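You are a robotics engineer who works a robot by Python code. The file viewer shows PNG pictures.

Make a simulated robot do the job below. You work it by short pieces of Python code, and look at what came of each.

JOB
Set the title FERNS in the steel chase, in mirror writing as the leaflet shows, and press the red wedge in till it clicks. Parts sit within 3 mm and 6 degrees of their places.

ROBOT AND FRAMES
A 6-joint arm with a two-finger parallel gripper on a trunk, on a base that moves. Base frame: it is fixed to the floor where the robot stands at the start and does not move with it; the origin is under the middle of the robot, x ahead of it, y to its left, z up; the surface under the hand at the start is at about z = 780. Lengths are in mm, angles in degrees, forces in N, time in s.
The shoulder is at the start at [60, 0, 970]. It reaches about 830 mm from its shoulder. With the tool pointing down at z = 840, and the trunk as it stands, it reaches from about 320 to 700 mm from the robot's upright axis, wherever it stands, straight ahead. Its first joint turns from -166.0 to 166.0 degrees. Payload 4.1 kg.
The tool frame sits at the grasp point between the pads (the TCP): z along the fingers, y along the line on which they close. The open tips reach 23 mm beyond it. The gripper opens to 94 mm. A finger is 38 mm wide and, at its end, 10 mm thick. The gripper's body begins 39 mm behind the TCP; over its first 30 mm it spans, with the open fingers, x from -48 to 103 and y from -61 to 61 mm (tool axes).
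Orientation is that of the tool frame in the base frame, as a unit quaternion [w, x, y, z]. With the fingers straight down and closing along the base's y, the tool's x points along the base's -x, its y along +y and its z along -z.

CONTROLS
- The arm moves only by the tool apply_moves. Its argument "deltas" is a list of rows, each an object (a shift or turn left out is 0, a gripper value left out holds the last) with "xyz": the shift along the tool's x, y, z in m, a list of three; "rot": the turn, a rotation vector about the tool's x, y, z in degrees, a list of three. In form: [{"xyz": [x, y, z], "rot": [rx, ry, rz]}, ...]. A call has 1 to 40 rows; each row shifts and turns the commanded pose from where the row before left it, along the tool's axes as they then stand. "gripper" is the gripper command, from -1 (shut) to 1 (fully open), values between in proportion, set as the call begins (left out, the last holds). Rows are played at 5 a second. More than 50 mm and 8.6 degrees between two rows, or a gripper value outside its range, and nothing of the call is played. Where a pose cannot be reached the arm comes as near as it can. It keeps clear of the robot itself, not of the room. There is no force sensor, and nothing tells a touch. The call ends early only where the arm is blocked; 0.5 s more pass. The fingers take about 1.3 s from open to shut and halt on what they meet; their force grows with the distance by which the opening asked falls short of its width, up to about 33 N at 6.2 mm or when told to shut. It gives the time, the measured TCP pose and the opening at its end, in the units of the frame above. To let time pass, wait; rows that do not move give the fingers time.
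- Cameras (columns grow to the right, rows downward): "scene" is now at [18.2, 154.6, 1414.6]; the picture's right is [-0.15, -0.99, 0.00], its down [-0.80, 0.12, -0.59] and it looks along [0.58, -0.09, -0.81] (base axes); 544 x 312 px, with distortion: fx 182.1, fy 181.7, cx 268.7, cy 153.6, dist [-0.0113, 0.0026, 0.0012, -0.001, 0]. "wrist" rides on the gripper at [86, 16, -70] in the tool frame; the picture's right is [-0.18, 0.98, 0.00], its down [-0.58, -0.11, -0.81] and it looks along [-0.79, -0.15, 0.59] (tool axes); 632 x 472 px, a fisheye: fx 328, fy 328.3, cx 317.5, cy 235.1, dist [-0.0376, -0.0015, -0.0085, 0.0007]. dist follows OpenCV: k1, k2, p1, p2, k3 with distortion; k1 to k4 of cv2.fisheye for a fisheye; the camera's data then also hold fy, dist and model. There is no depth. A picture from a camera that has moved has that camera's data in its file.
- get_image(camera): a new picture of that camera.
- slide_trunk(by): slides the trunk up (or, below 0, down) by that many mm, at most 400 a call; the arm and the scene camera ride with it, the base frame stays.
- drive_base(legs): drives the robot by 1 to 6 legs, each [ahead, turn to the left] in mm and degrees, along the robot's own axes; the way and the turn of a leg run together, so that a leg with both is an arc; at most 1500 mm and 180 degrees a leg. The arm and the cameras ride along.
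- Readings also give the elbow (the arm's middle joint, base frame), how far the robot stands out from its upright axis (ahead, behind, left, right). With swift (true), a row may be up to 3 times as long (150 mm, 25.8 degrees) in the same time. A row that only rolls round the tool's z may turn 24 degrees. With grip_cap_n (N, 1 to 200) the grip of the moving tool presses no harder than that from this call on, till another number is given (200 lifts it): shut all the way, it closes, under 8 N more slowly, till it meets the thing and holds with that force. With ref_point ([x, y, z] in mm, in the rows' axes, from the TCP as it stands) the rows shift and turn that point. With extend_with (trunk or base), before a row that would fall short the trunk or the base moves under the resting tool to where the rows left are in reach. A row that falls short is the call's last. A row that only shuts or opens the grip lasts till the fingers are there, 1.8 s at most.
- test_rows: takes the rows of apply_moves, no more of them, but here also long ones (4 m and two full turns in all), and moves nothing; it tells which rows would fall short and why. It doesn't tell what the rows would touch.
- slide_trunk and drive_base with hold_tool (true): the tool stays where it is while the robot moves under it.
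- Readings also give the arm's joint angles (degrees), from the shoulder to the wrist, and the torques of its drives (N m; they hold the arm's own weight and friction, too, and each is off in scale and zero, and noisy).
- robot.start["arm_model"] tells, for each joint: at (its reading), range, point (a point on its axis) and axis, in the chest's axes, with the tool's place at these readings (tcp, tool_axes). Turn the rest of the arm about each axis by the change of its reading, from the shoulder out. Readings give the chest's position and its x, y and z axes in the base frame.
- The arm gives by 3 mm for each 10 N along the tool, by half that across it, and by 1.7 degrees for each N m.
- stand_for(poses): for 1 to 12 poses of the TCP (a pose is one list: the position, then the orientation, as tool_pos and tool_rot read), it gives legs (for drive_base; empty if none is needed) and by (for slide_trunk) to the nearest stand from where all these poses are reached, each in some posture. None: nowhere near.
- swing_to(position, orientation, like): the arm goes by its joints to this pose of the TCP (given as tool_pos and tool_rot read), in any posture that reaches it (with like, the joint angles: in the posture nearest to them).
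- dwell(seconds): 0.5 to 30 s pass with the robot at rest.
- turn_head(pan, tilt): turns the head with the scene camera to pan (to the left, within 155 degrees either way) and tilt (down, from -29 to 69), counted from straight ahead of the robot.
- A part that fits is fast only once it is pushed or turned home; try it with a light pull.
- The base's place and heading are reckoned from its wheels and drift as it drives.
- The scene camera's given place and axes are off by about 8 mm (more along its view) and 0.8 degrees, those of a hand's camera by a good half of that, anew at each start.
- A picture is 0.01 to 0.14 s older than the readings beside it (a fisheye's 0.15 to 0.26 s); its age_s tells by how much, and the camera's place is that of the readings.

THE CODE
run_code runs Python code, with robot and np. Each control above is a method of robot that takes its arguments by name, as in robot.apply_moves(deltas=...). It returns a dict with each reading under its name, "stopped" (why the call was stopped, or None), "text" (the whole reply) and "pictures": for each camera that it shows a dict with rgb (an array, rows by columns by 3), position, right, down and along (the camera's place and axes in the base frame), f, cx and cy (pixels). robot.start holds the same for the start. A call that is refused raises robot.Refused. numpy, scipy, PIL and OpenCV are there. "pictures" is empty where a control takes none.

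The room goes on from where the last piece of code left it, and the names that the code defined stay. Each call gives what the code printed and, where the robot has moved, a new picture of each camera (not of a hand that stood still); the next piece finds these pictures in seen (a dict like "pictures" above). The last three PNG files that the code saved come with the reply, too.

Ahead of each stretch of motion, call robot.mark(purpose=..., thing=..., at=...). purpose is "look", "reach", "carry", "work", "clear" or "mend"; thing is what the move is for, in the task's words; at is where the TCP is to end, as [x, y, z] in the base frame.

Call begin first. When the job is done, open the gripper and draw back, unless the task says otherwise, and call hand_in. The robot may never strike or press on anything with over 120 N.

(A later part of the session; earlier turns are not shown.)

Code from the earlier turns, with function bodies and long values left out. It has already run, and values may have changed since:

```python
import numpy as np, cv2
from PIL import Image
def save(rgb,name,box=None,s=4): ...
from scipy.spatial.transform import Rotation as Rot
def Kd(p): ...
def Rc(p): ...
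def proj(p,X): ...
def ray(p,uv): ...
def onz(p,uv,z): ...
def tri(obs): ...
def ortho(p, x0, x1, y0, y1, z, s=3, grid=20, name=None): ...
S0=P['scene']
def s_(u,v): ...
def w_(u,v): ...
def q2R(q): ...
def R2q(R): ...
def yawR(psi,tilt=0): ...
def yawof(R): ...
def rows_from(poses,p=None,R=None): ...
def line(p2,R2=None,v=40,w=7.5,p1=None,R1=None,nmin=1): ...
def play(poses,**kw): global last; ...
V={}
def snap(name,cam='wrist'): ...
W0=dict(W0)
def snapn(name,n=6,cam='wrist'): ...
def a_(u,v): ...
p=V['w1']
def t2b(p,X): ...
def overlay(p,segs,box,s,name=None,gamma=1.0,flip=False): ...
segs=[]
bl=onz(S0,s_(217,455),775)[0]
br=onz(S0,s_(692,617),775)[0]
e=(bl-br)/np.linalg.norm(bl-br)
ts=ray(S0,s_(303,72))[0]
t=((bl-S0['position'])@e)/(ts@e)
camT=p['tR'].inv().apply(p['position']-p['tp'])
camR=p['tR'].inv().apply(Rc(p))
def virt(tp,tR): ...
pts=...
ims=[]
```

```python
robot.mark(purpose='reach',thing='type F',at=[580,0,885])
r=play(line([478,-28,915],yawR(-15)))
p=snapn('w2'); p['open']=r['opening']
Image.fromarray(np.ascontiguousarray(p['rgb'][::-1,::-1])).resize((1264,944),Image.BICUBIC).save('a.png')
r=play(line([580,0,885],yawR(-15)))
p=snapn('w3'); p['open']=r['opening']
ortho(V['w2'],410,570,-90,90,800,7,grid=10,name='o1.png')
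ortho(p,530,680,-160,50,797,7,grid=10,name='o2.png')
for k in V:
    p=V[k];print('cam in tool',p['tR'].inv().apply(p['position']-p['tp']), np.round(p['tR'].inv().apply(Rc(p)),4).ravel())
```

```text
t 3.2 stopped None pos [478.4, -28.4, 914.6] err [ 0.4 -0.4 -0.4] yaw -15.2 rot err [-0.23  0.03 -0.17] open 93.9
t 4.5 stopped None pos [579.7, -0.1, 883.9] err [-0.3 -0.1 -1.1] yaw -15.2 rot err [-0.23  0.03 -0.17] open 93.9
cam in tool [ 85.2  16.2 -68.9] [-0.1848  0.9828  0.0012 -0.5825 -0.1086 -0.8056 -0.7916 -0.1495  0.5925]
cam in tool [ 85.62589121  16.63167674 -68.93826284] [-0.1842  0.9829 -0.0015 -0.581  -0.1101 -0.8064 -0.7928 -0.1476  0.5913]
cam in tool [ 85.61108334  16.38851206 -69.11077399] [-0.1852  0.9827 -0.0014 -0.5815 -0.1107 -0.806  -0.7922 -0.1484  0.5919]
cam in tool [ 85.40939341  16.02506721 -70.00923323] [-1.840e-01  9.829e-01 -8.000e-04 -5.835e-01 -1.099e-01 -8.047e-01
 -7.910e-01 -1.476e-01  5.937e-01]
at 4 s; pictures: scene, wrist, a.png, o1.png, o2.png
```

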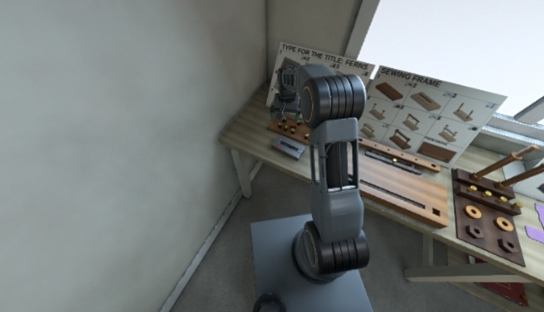

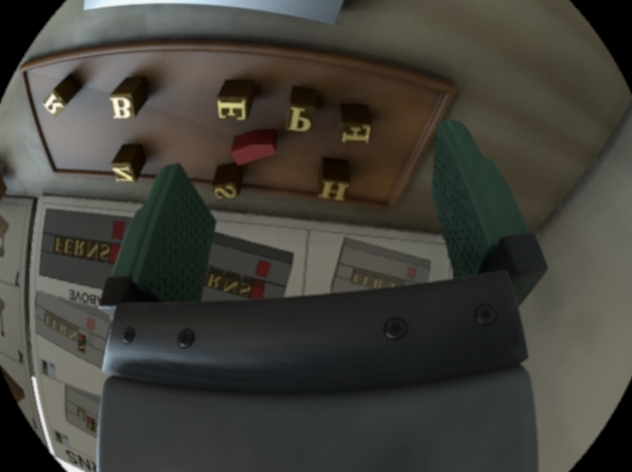

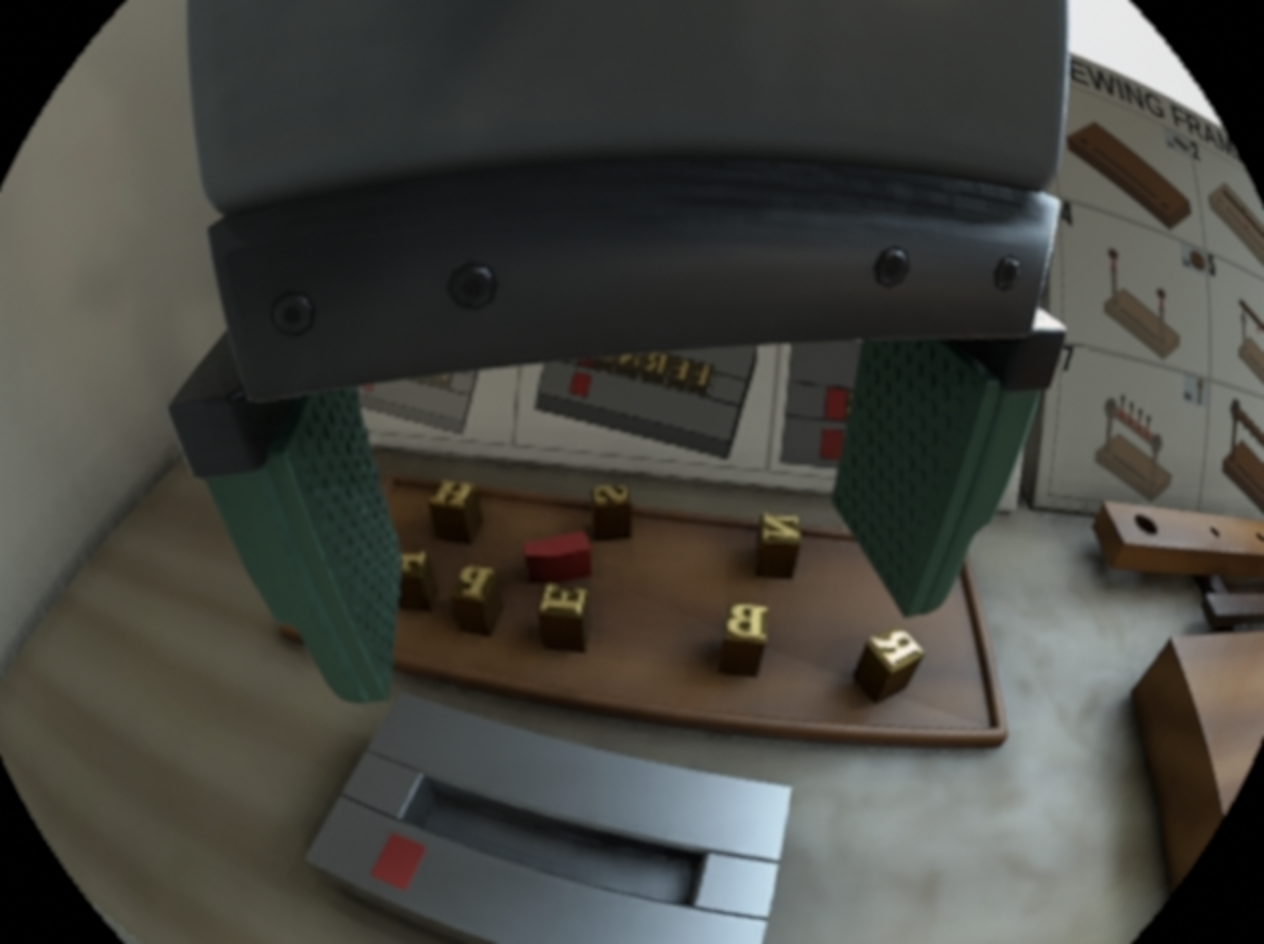

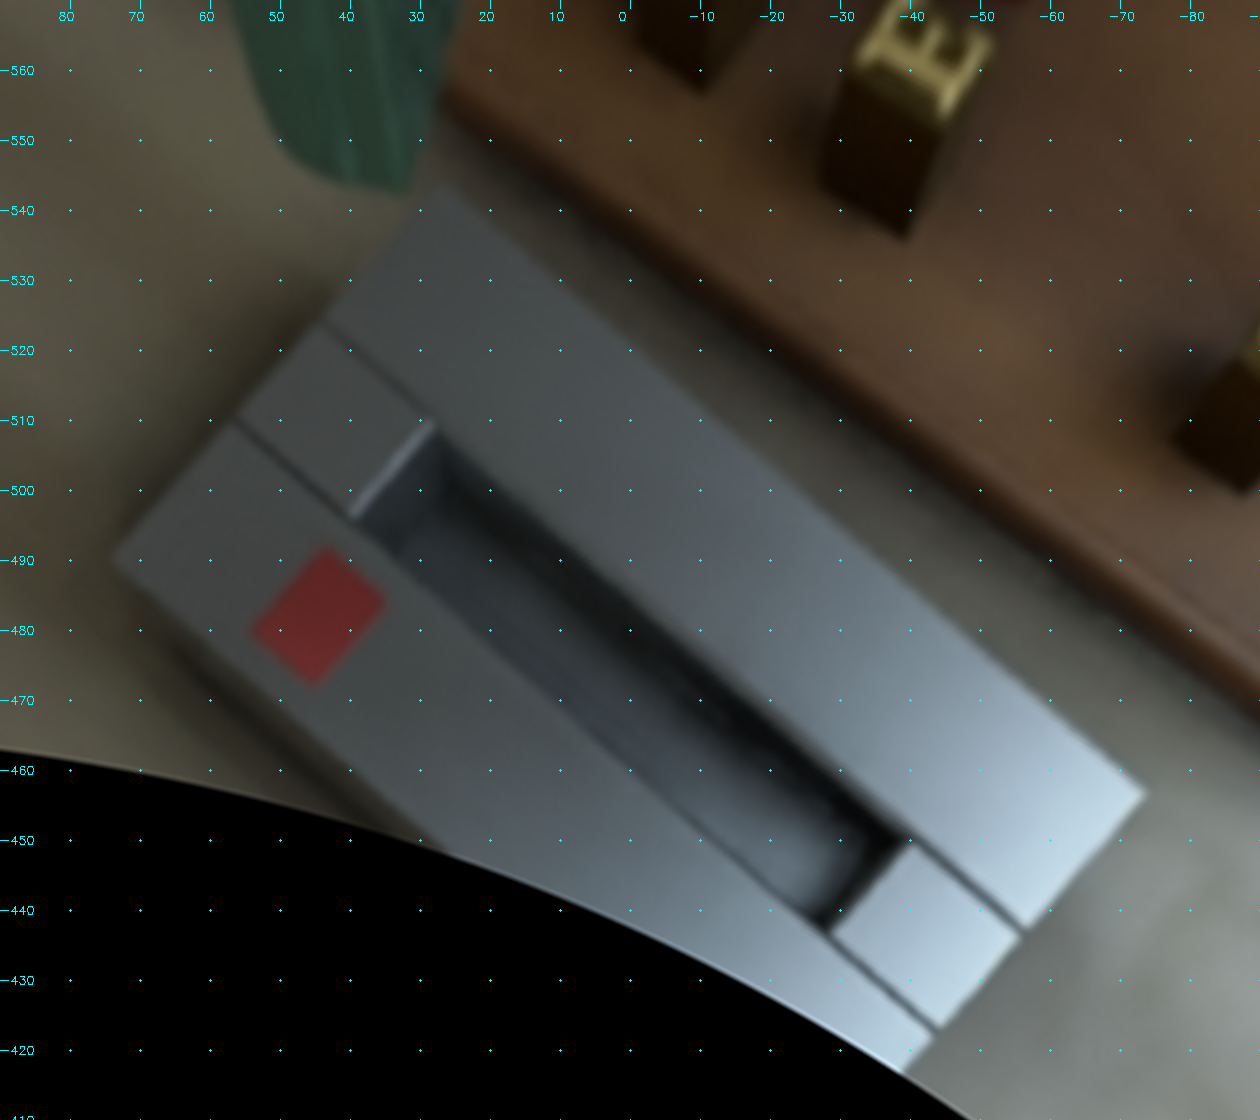

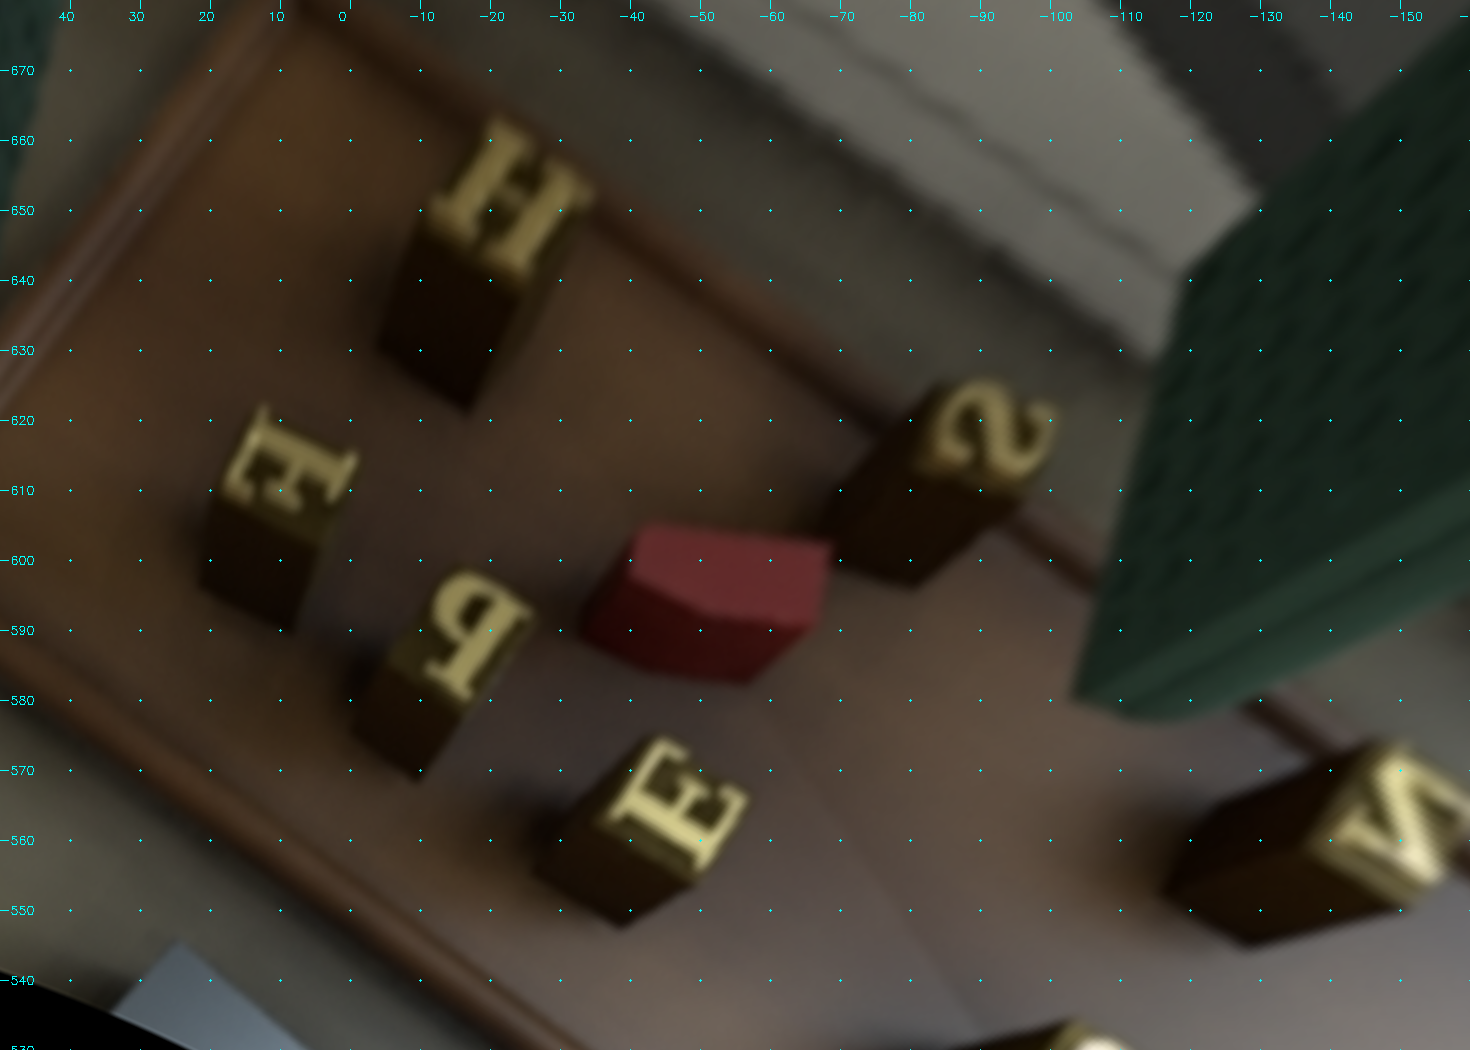

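```python
def crop(p,box,s,gamma=0.6,grid=10,name=None,gain=1):
    x0,y0,x1,y1=box
    im=cv2.resize(p['rgb'][y0:y1,x0:x1],None,fx=s,fy=s,interpolation=cv2.INTER_CUBIC)
    im=np.clip(255*(gain*im/255.)**gamma,0,255).astype(np.uint8)
    if grid:
        for x in range((x0//grid+1)*grid,x1,grid):
            c=int((x-x0+.5)*s); cv2.putText(im,str(x),(c-12,12),0,0.4,(0,255,255),1)
            for y in range((y0//grid+1)*grid,y1,grid): cv2.circle(im,(c,int((y-y0+.5)*s)),1,(0,255,255),-1)
        for y in range((y0//grid+1)*grid,y1,grid): cv2.putText(im,str(y),(0,int((y-y0+.5)*s)+4),0,0.4,(0,255,255),1)
    if name: Image.fromarray(im).save(name)
    return im
crop(V['w3'],(90,150,230,320),7,name='a.png');crop(V['w3'],(420,110,560,310),6,name='b.png')
crop(V['w3'],(200,70,390,210),8,name='c.png')
```

```text
at 4 s; pictures: a.png, b.png, c.png
```

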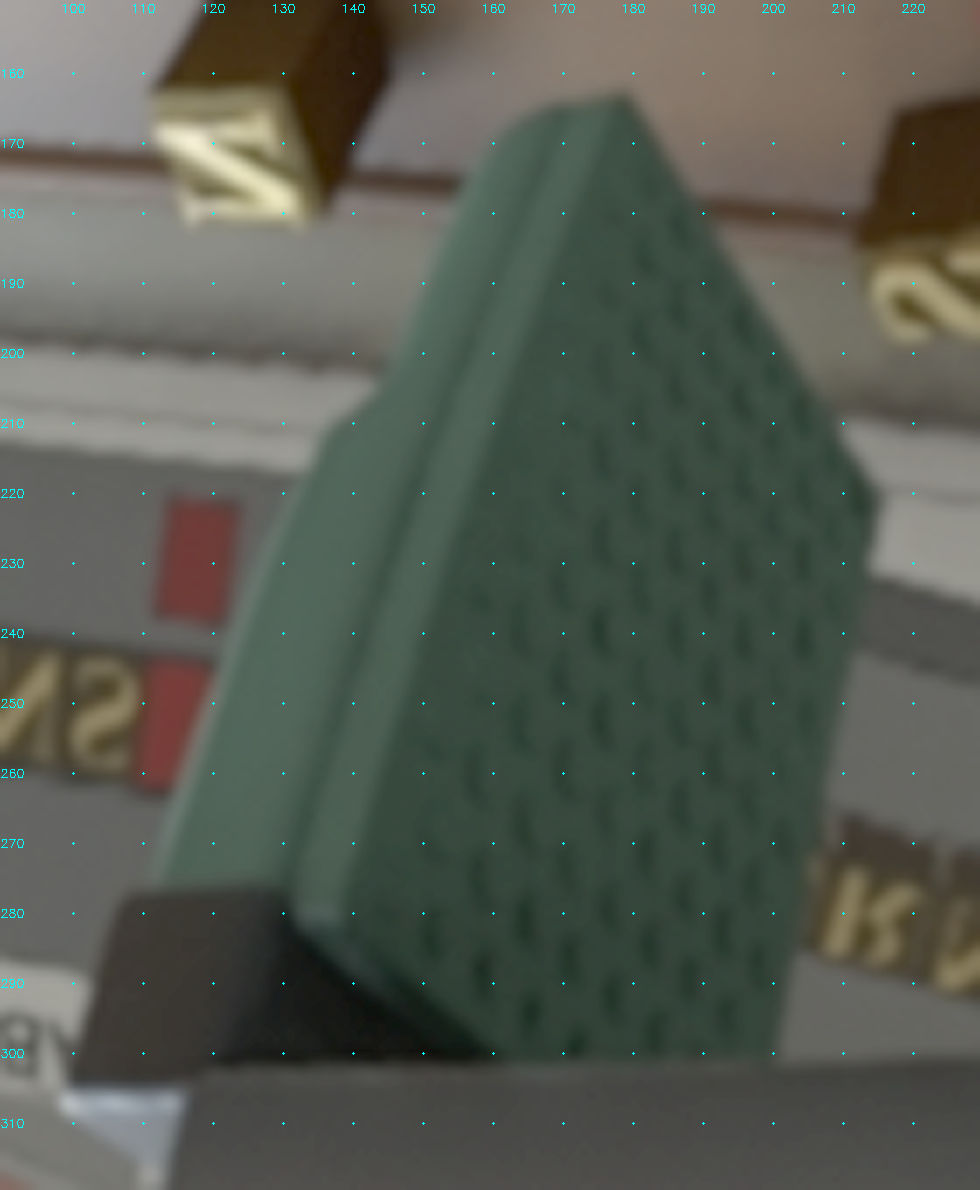

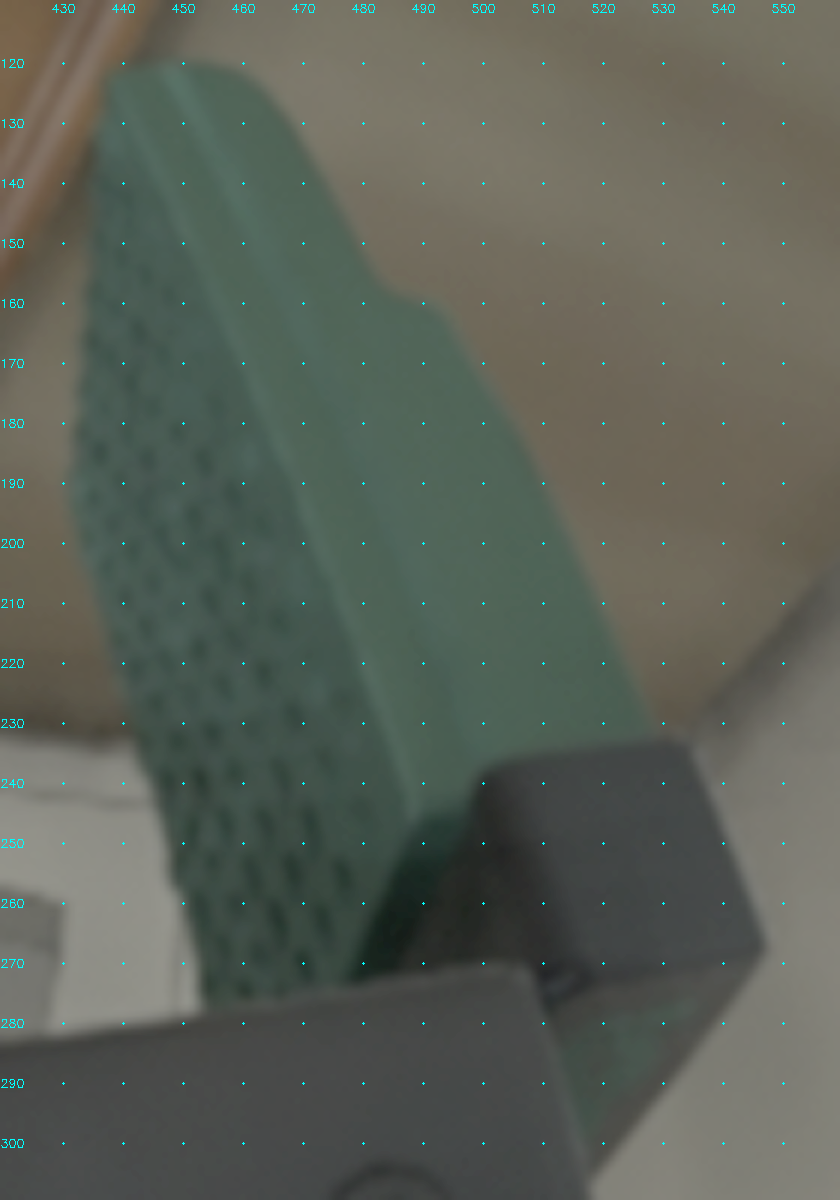

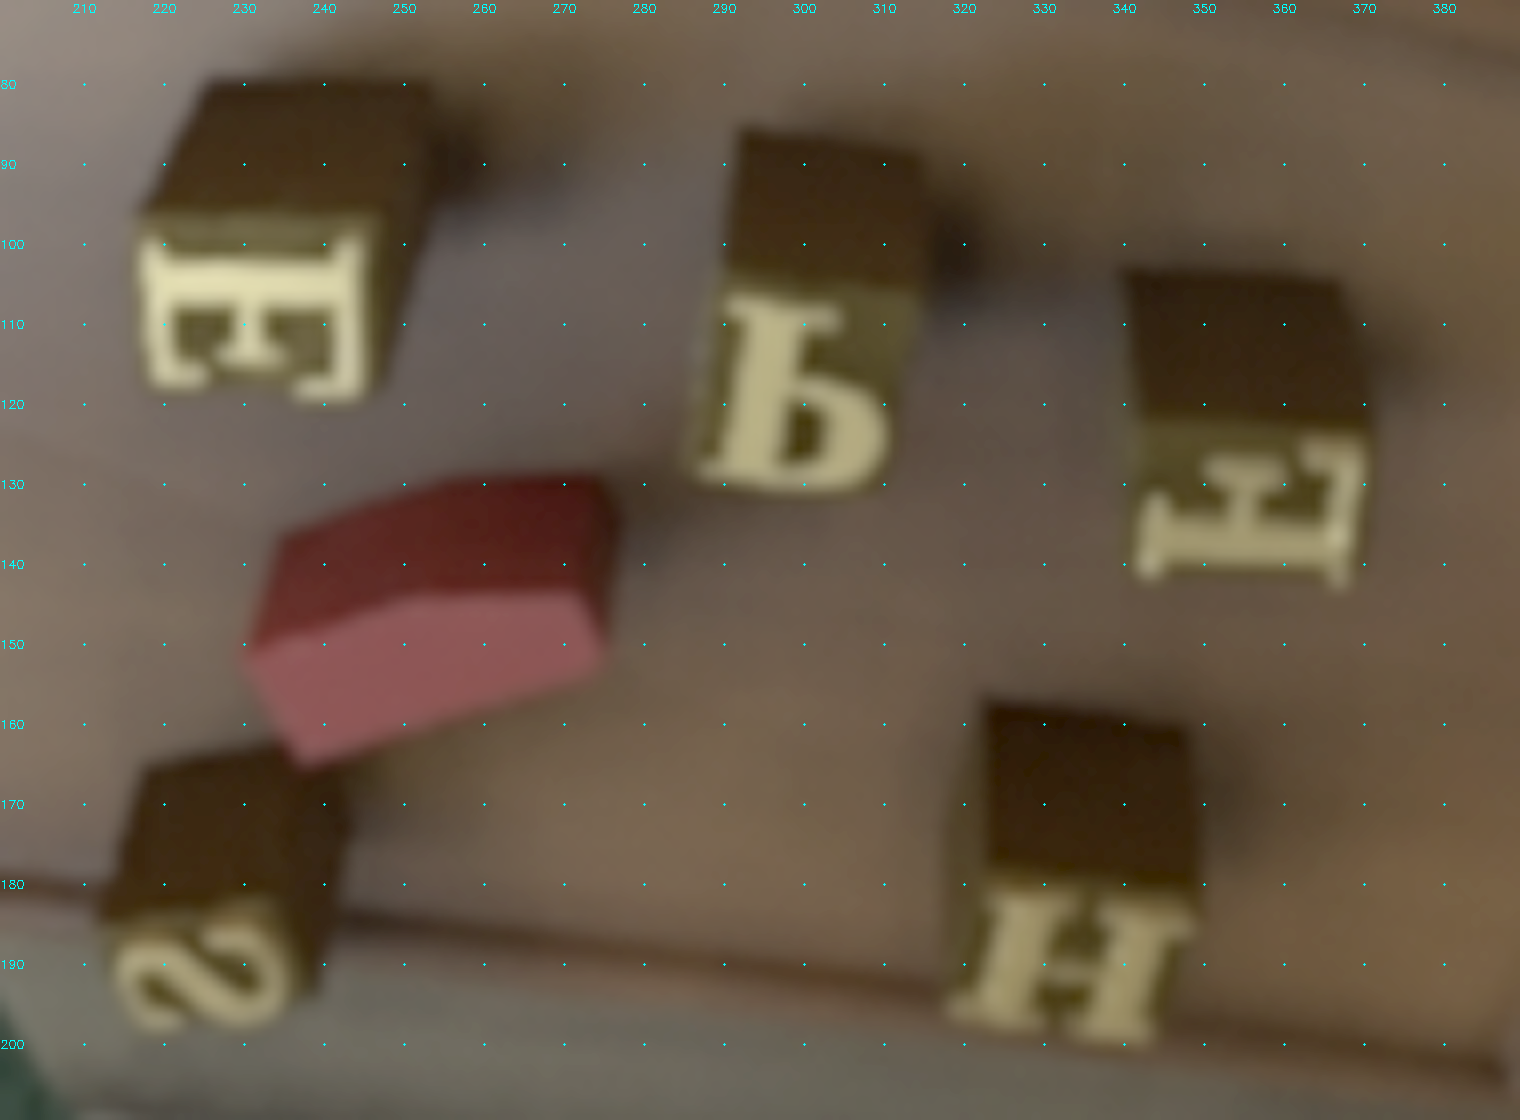

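```python
def patch(p,c,ang=0,hx=12,hy=12,s=6):
    # picture up = direction ang
    a=np.radians(ang); u=np.array([np.cos(a),np.sin(a),0]); l=np.array([-np.sin(a),np.cos(a),0])
    A,B=np.meshgrid(np.linspace(hx,-hx,int(2*hx*s)+1),np.linspace(hy,-hy,int(2*hy*s)+1),indexing='ij')
    X=np.array(c,float)+A[...,None]*u+B[...,None]*l
    uv=proj(p,X).astype(np.float32)
    return cv2.remap(p['rgb'],uv[...,0],uv[...,1],cv2.INTER_CUBIC)
L={'F':((613,9,799),63),'P':((589,-16,799),-27),'E':((564,-43,799),-122),'H':((650,-20,799),-30),'S':((616,-88,799),-110),'N':((561,-142,799),-120),'B':((523,-98,799),-30),'R':((485,-141,799),-90),'red':((482,44,800),-40)}
rowsim=[]
for k in['w0','w1','w2','w3']:
    rowsim.append(np.hstack([patch(V[k],c,a,14,14,6) for n,(c,a) in L.items()]))
im=np.vstack(rowsim); Image.fromarray((255*(im/255.)**.7).astype(np.uint8)).save('a.png')
crop(V['w2'],(220,0,490,130),6,name='b.png')
```

```text
at 4 s; pictures: a.png, b.png
```

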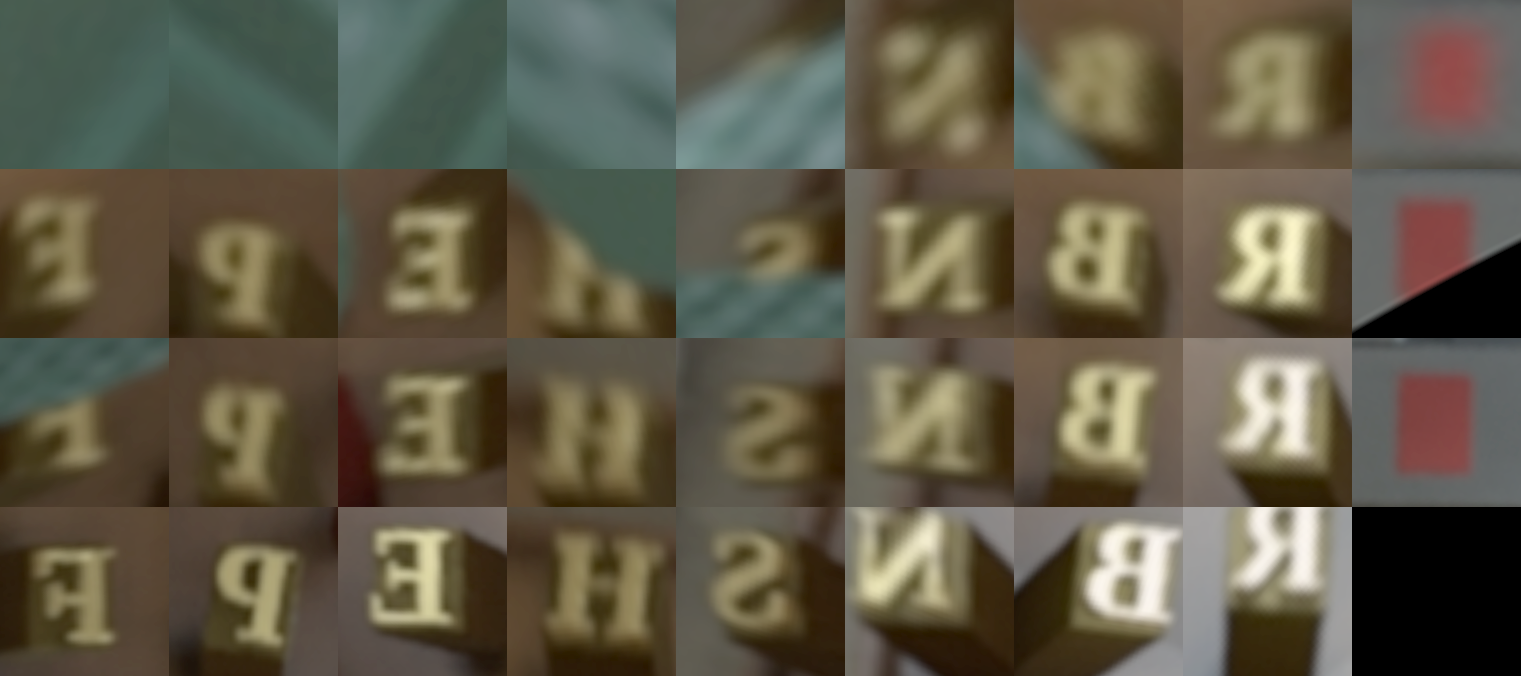

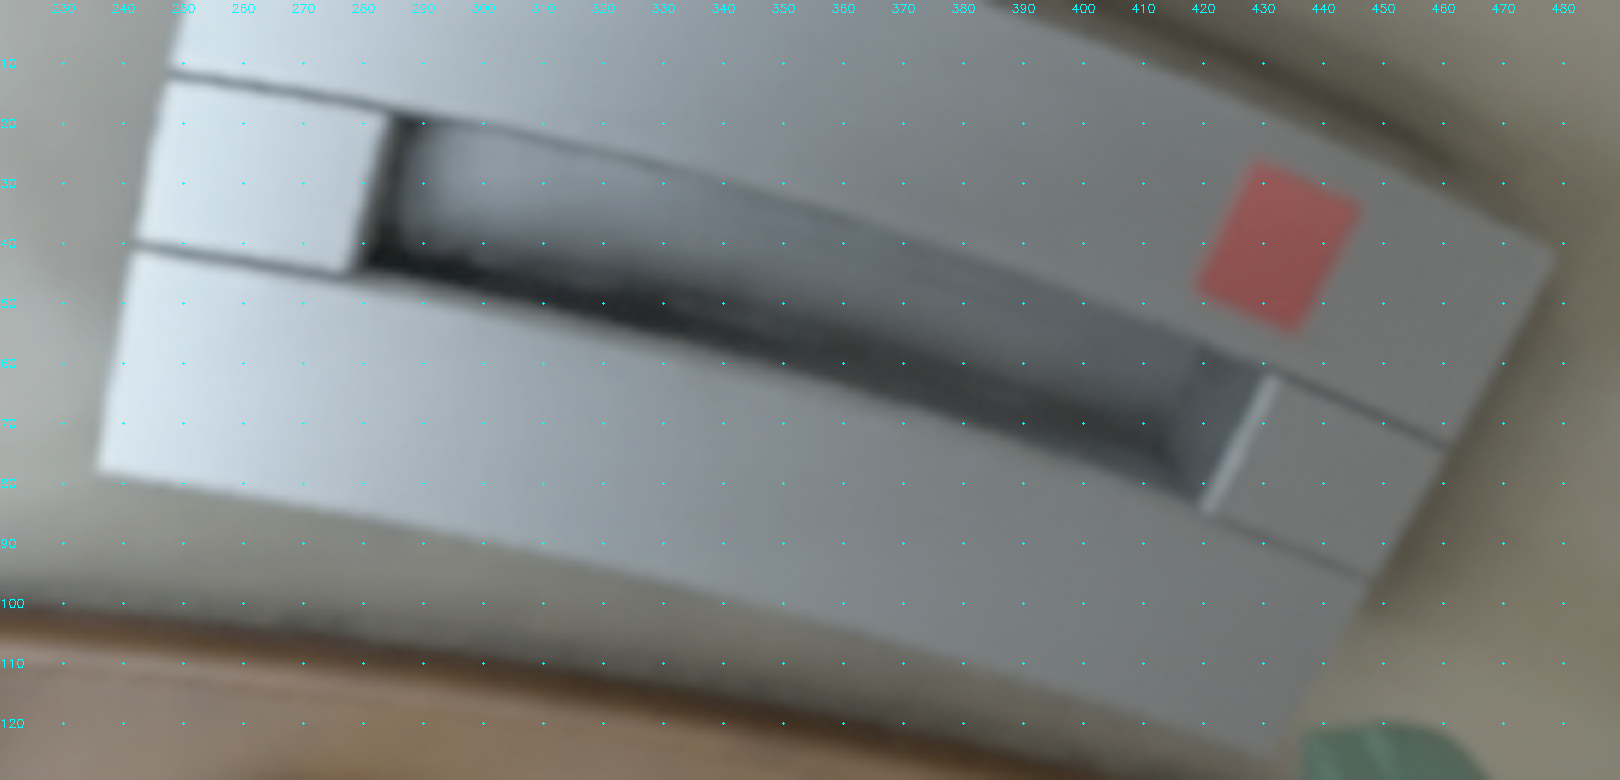

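```python
from PIL import ImageFont, ImageDraw
try:
    ft=ImageFont.truetype('DejaVuSerif-Bold.ttf',200); print('ok')
except Exception as e:
    print(e); ft=None
crop(V['w1'],(360,0,560,120),7,name='a.png');crop(V['w0'],(430,55,550,165),9,name='b.png');crop(V['w3'],(70,0,470,100),4,name='c.png')
```

```text
cannot open resource
at 4 s; pictures: a.png, b.png, c.png
```

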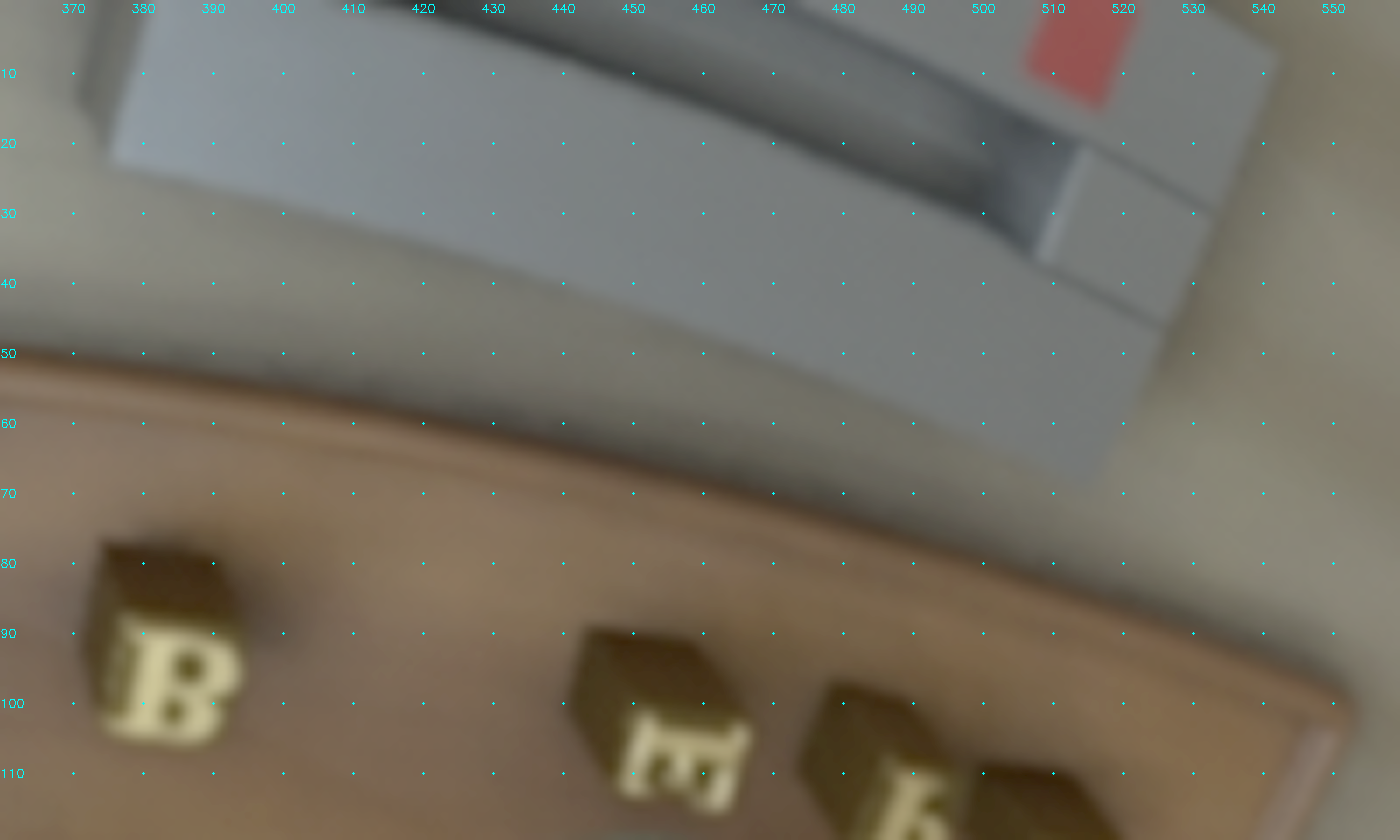

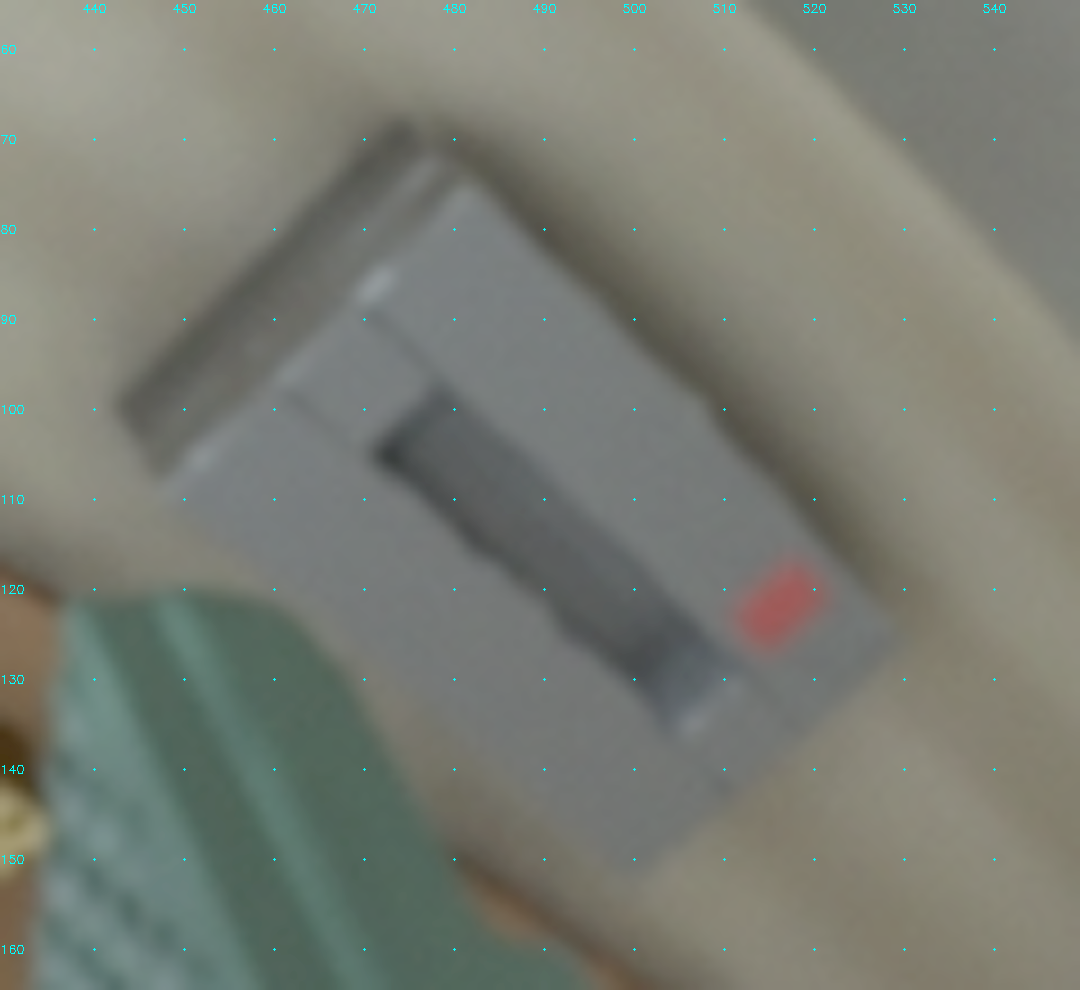

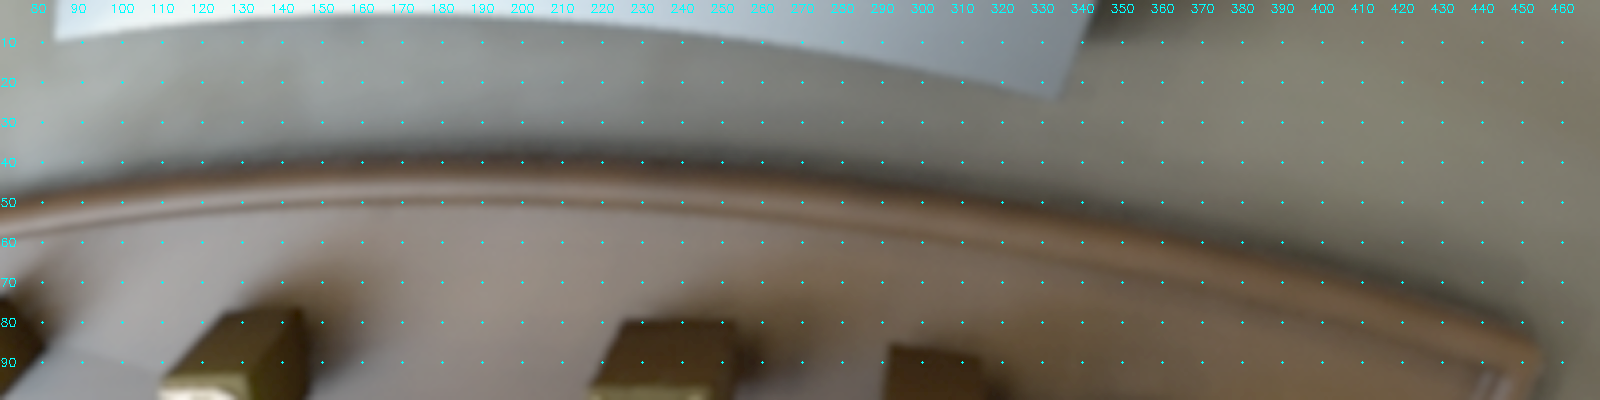

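```python
from scipy.optimize import least_squares
camT0=np.mean([V[k]['tR'].inv().apply(V[k]['position']-V[k]['tp']) for k in V],0)
camR0=Rot.from_matrix(np.array([V[k]['tR'].inv().apply(Rc(V[k])).T for k in V])).mean()
print(camT0,camR0.as_matrix().T)
def toolpose(k):
    p=V[k]
    Rb=Rot.from_matrix(Rc(p).T)*camR0.inv(); tb=p['position']-Rb.apply(camT0)
    Rm=Rot.from_quat([Rb.as_quat(),p['tR'].as_quat()]).mean()
    return (tb+p['tp'])/2,Rm
def mkcam(tp,tR,m,rgb=None):
    M=(tR*Rot.from_rotvec(np.radians(m[3:6]))*camR0).as_matrix().T
    q={k:W0[k] for k in('f','fy','cx','cy','dist','model')}
    q.update(position=tp+tR.apply(camT0+m[:3]),right=M[0],down=M[1],along=M[2],rgb=rgb,tp=tp,tR=tR)
    return q
MOUNT=np.zeros(6); DV={}
def cam(k,m=None,d=None):
    m=MOUNT if m is None else m; d=DV.get(k,np.zeros(6)) if d is None else d
    if 'pose' not in V[k]: V[k]['pose']=toolpose(k)
    tp,tR=V[k]['pose']
    return mkcam(tp+d[:3],Rot.from_rotvec(np.radians(d[3:]))*tR,m,V[k]['rgb'])
def lum(im): 
    im=im.astype(np.float32); return (im[...,0]+im[...,1])/2
def match(n,kref,k,c,ang,s=6,h=7.5,rng=7):
    T=lum(patch(cam(kref),c,ang,h,h,s)); I=lum(patch(cam(k),c,ang,h+rng,h+rng,s))
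    f=lambda a:cv2.GaussianBlur(a,(0,0),2)
    r=cv2.matchTemplate(f(I),f(T),cv2.TM_CCOEFF_NORMED); i,j=np.unravel_index(r.argmax(),r.shape)
    di=dj=0
    if 0<i<r.shape[0]-1 and 0<j<r.shape[1]-1:
        di=.5*(r[i-1,j]-r[i+1,j])/(r[i-1,j]-2*r[i,j]+r[i+1,j]); dj=.5*(r[i,j-1]-r[i,j+1])/(r[i,j-1]-2*r[i,j]+r[i,j+1])
    a=np.radians(ang); u=np.array([np.cos(a),np.sin(a),0]); l=np.array([-np.sin(a),np.cos(a),0])
    X=np.array(c,float)+u*(rng-(i+di)/s)+l*(rng-(j+dj)/s)
    return proj(cam(k),X),r.max()
OBS={}
def ob(n,**kw): OBS.setdefault(n,{}).update({k:np.array(v,float) for k,v in kw.items()})
ob('Cfr',w0=(447,109.3),w1=(375.2,23),w2=(235.5,78.2),w3=(83,9.8))
ob('Cfl',w0=(500,152.3),w1=(515.7,70.5),w2=(430.5,126),w3=(333.8,24.5))
ob('Cnl',w0=(530.3,124.8),w1=(542.5,7.5),w2=(479,42))
ob('Cnr',w0=(481.5,74.5))
ob('CG1',w1=(532.7,30),w2=(461.5,74.3));ob('CG2',w1=(526,46.5),w2=(448.7,96.3))
ob('Cr1',w1=(505.5,9.8),w2=(418.3,47.8));ob('Cr2',w1=(517,16.2),w2=(435.5,55.5));ob('Crc',w0=(516.3,121.8),w2=(432.3,40.6))
vis={'F':['w3','w1'],'P':['w3','w1','w2'],'E':['w3','w1','w2'],'H':['w3','w2'],'S':['w3','w2'],'N':['w1','w2','w3','w0'],'B':['w1','w2','w3'],'R':['w1','w2','w3','w0']}
LC={'F':(612,8.5,799),'P':(589.3,-17.5,799),'E':(563.5,-45.3,799),'H':(649.5,-22.5,799),'S':(617,-89.5,799),'N':(561,-141.5,799),'B':(523.3,-98,799),'R':(484.5,-140.5,799)}
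for n in vis:
    k0=vis[n][0]; ob('L'+n,**{k0:proj(cam(k0),LC[n])})
    for k in vis[n][1:]:
        uv,sc=match(n,k0,k,LC[n],L[n][1],rng=9); ob('L'+n,**{k:uv}); print(n,k,np.round(uv,1),round(sc,2))
FING=[((19,-46.95,23),(179.3,162.8)),((-19,-46.95,23),(215.5,220.5)),((19,46.95,23),(437,121.8)),((-19,46.95,23),(430.5,191))]
PT={}
def BA(verbose=True,wf=1.0):
    global MOUNT
    ks=sorted({k for o in OBS.values() for k in o}); ns=list(OBS)
    grp=sorted({n[0] for n in ns if n[0].isupper()})
    x0=[*MOUNT,0,0,0,-23]
    for k in ks: x0+=list(DV.get(k,np.zeros(6)))
    zg={g:np.mean([PT[n][2] for n in ns if n[0]==g and n in PT] or [798]) for g in grp}
    x0+=[zg[g] for g in grp]
    for n in ns:
        if n not in PT:
            k=list(OBS[n])[0]; PT[n]=onz(cam(k),OBS[n][k],zg.get(n[0],790))[0]
        x0+=list(PT[n])
    x0=np.array(x0,float); o1=10;o2=o1+6*len(ks);o3=o2+len(grp)
    def res(x,show=False):
        m=x[:6]; r=[m[:3]/3,m[3:]/0.4,x[6:9]/[0.7,0.7,0.5]]
        X=x[o3:].reshape(-1,3)
        for i,k in enumerate(ks):
            d=x[o1+6*i:o1+6*i+6]; r+=[d[:3]/0.3,d[3:]/0.08]
            idx=[j for j,n in enumerate(ns) if k in OBS[n]]
            e=proj(cam(k,m,d),X[idx])-np.array([OBS[ns[j]][k] for j in idx]); r.append(e.ravel()/0.4)
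            if show: print(k,np.round(d,2),'rms %.2f'%np.sqrt((e**2).mean()),{ns[j]:np.round(a,1).tolist() for j,a in zip(idx,e) if np.abs(a).max()>0.7})
        r.append(np.array([(X[j,2]-x[o2+grp.index(n[0])])/0.05 for j,n in enumerate(ns) if n[0] in grp]))
        c=mkcam(np.zeros(3),Rot.identity(),m)
        FX=np.array([a for a,b in FING],float); FX=FX+np.sign(FX)*x[6:9]
        FX=np.vstack([FX,[[19+x[6],-46.95-x[7],x[9]],[19+x[6],46.95+x[7],x[9]]]])
        e=proj(c,FX)-np.array([b for a,b in FING]+[(138.5,282),(488.5,246.5)]); r.append(wf*e.ravel()/0.8)
        if show: print('fing',np.round(e,1).tolist())
        return np.concatenate(r)
    s=least_squares(res,x0,loss='soft_l1',f_scale=1.5); x=s.x
    sd=np.sqrt(np.diag(np.linalg.pinv(s.jac.T@s.jac)))
    MOUNT=x[:6].copy()
    for i,k in enumerate(ks): DV[k]=x[o1+6*i:o1+6*i+6].copy()
    for j,n in enumerate(ns): PT[n]=x[o3+3*j:o3+3*j+3].copy()
    res(x,verbose); print('mount',np.round(MOUNT,2),'sd',np.round(sd[:6],2),'fing',np.round(x[6:10],2),'z',dict(zip(grp,np.round(x[o2:o3],2))),np.round(sd[o2:o3],2))
BA()
for n in PT: print(n,np.round(PT[n],1))
```

```text
[ 85.46159199  16.311314   -69.23956752] [[-1.84545881e-01  9.82823689e-01 -6.43176360e-04]
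 [-5.82100656e-01 -1.09828919e-01 -8.05665213e-01]
 [-7.91897496e-01 -1.48307803e-01  5.92370789e-01]]
F w1 [513.5 127.1] 0.92
P w1 [488.6 118.5] 0.93
P w2 [392.8 182.7] 0.94
E w1 [457.5 107.8] 0.89
E w2 [349.9 171.3] 0.93
H w2 [404.5 225.3] 0.93
S w2 [326.8 224.7] 0.94
N w2 [240.1 208.5] 0.9
N w3 [121.4 174. ] 0.9
N w0 [400.8 168.6] 0.82
B w2 [257.4 161.5] 0.98
B w3 [120.  107.6] 0.96
R w2 [183.2 148.6] 0.98
R w3 [ 52.2 104.2] 0.95
R w0 [401.1 128.9] 0.91
w0 [ 0.05 -0.05 -0.01 -0.01 -0.02 -0.07] rms 0.31 {'Cnl': [-0.0, 0.9]}
w1 [-0.32  0.16  0.29  0.04  0.01  0.11] rms 0.31 {'Cfl': [-0.3, -0.9], 'CG1': [0.8, 0.1]}
w2 [ 1.22 -0.55  0.02 -0.08 -0.04  0.01] rms 0.14 {}
w3 [-0.25  0.29 -0.3   0.06  0.02 -0.07] rms 0.10 {}
fing [[-0.1, 0.2], [0.1, -0.4], [-0.3, -0.7], [0.6, 0.8], [0.3, 0.4], [-0.2, -0.2]]
mount [-1.9   1.57  1.62 -0.45 -0.32  0.12] sd [1.24 0.33 1.36 0.1  0.14 0.12] fing [ -0.97   0.76  -0.04 -28.47] z {'C': np.float64(802.09), 'L': np.float64(803.52)} [1.47 1.46]
Cfr [460.5 -71.1 802.1]
Cfl [547.1  27.6 802.1]
Cnl [493.9  74.5 802.1]
Cnr [406.7 -24.3 802.1]
CG1 [513.6  57.4 802.1]
CG2 [527.6  45.2 802.1]
Cr1 [487.7  35.3 802.1]
Cr2 [496.   44.2 802.1]
Crc [485.5  45.1 802.1]
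LF [610.8  11.7 803.5]
LP [588.7 -13.2 803.5]
LE [563.6 -39.5 803.5]
LH [646.9 -18.3 803.5]
LS [614.8 -82.1 803.5]
LN [ 561.5 -138.3  803.5]
LB [524.4 -95.5 803.5]
LR [ 486.1 -136.9  803.5]
at 4 s; pictures: none, as the robot has not moved
```

```python
print(seen['wrist']['age_s'],V['w3']['age_s'],np.abs(seen['wrist']['rgb'].astype(float)-V['w3']['rgb']).mean(), seen['wrist']['position'],V['w3']['position'])
c3=cam('w3')
def vert(p,uvb,uvt,zt):
    T=onz(p,uvt,zt)[0]; v=ray(p,uvb)[0]
    t=((T[:2]-p['position'][:2])@v[:2])/(v[:2]@v[:2]); return T,p['position']+t*v
for a,b in[((339.3,102.8),(342,121.8)),((366.8,104),(371.3,123)),((225.7,79.3),(216.5,96)),((253.3,79.5),(247.3,96.3)),((291.8,85),(289.7,103.5)),((314.7,88.3),(314.8,106.3))]:
    print(np.round(vert(c3,a,b,802),1).tolist())
for a,b in[((234.8,136.3),(229.3,151.3)),((256,129),(252,144.2)),((274.5,128.5),(271.5,143.6)),((277.3,135),(275.5,153))]:
    print('w',np.round(vert(c3,a,b,797),1).tolist())
crop(V['w2'],(165,125,430,245),6,name='a.png')
rowsim=[]
for k in['w1','w2','w3']:
    rowsim.append(np.hstack([patch(cam(k),PT['L'+n],L[n][1],13,13,11) for n in 'FERNS']))
im=np.vstack(rowsim); Image.fromarray((255*(im/255.)**.7).astype(np.uint8)).save('b.png')
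```

```text
0.251 0.251 1.8130218390188086 [501.5  38.  953.8] [501.5  38.  953.8]
[[600.5, 8.1, 802.0], [600.4, 7.9, 781.1]]
[[607.8, 22.5, 802.0], [607.8, 22.6, 781.2]]
[[553.8, -42.7, 802.0], [554.2, -42.5, 781.5]]
[[562.7, -28.7, 802.0], [562.8, -28.6, 781.8]]
[[577.5, -11.6, 802.0], [577.4, -11.7, 780.3]]
[[585.0, -0.7, 802.0], [585.0, -0.8, 781.2]]
w [[591.8, -62.7, 797.0], [592.3, -62.3, 781.1]]
w [[594.2, -47.1, 797.0], [594.4, -46.9, 781.0]]
w [[599.5, -36.5, 797.0], [599.7, -36.3, 781.1]]
w [[607.0, -38.2, 797.0], [606.7, -38.6, 778.4]]
at 4 s; pictures: a.png, b.png
```

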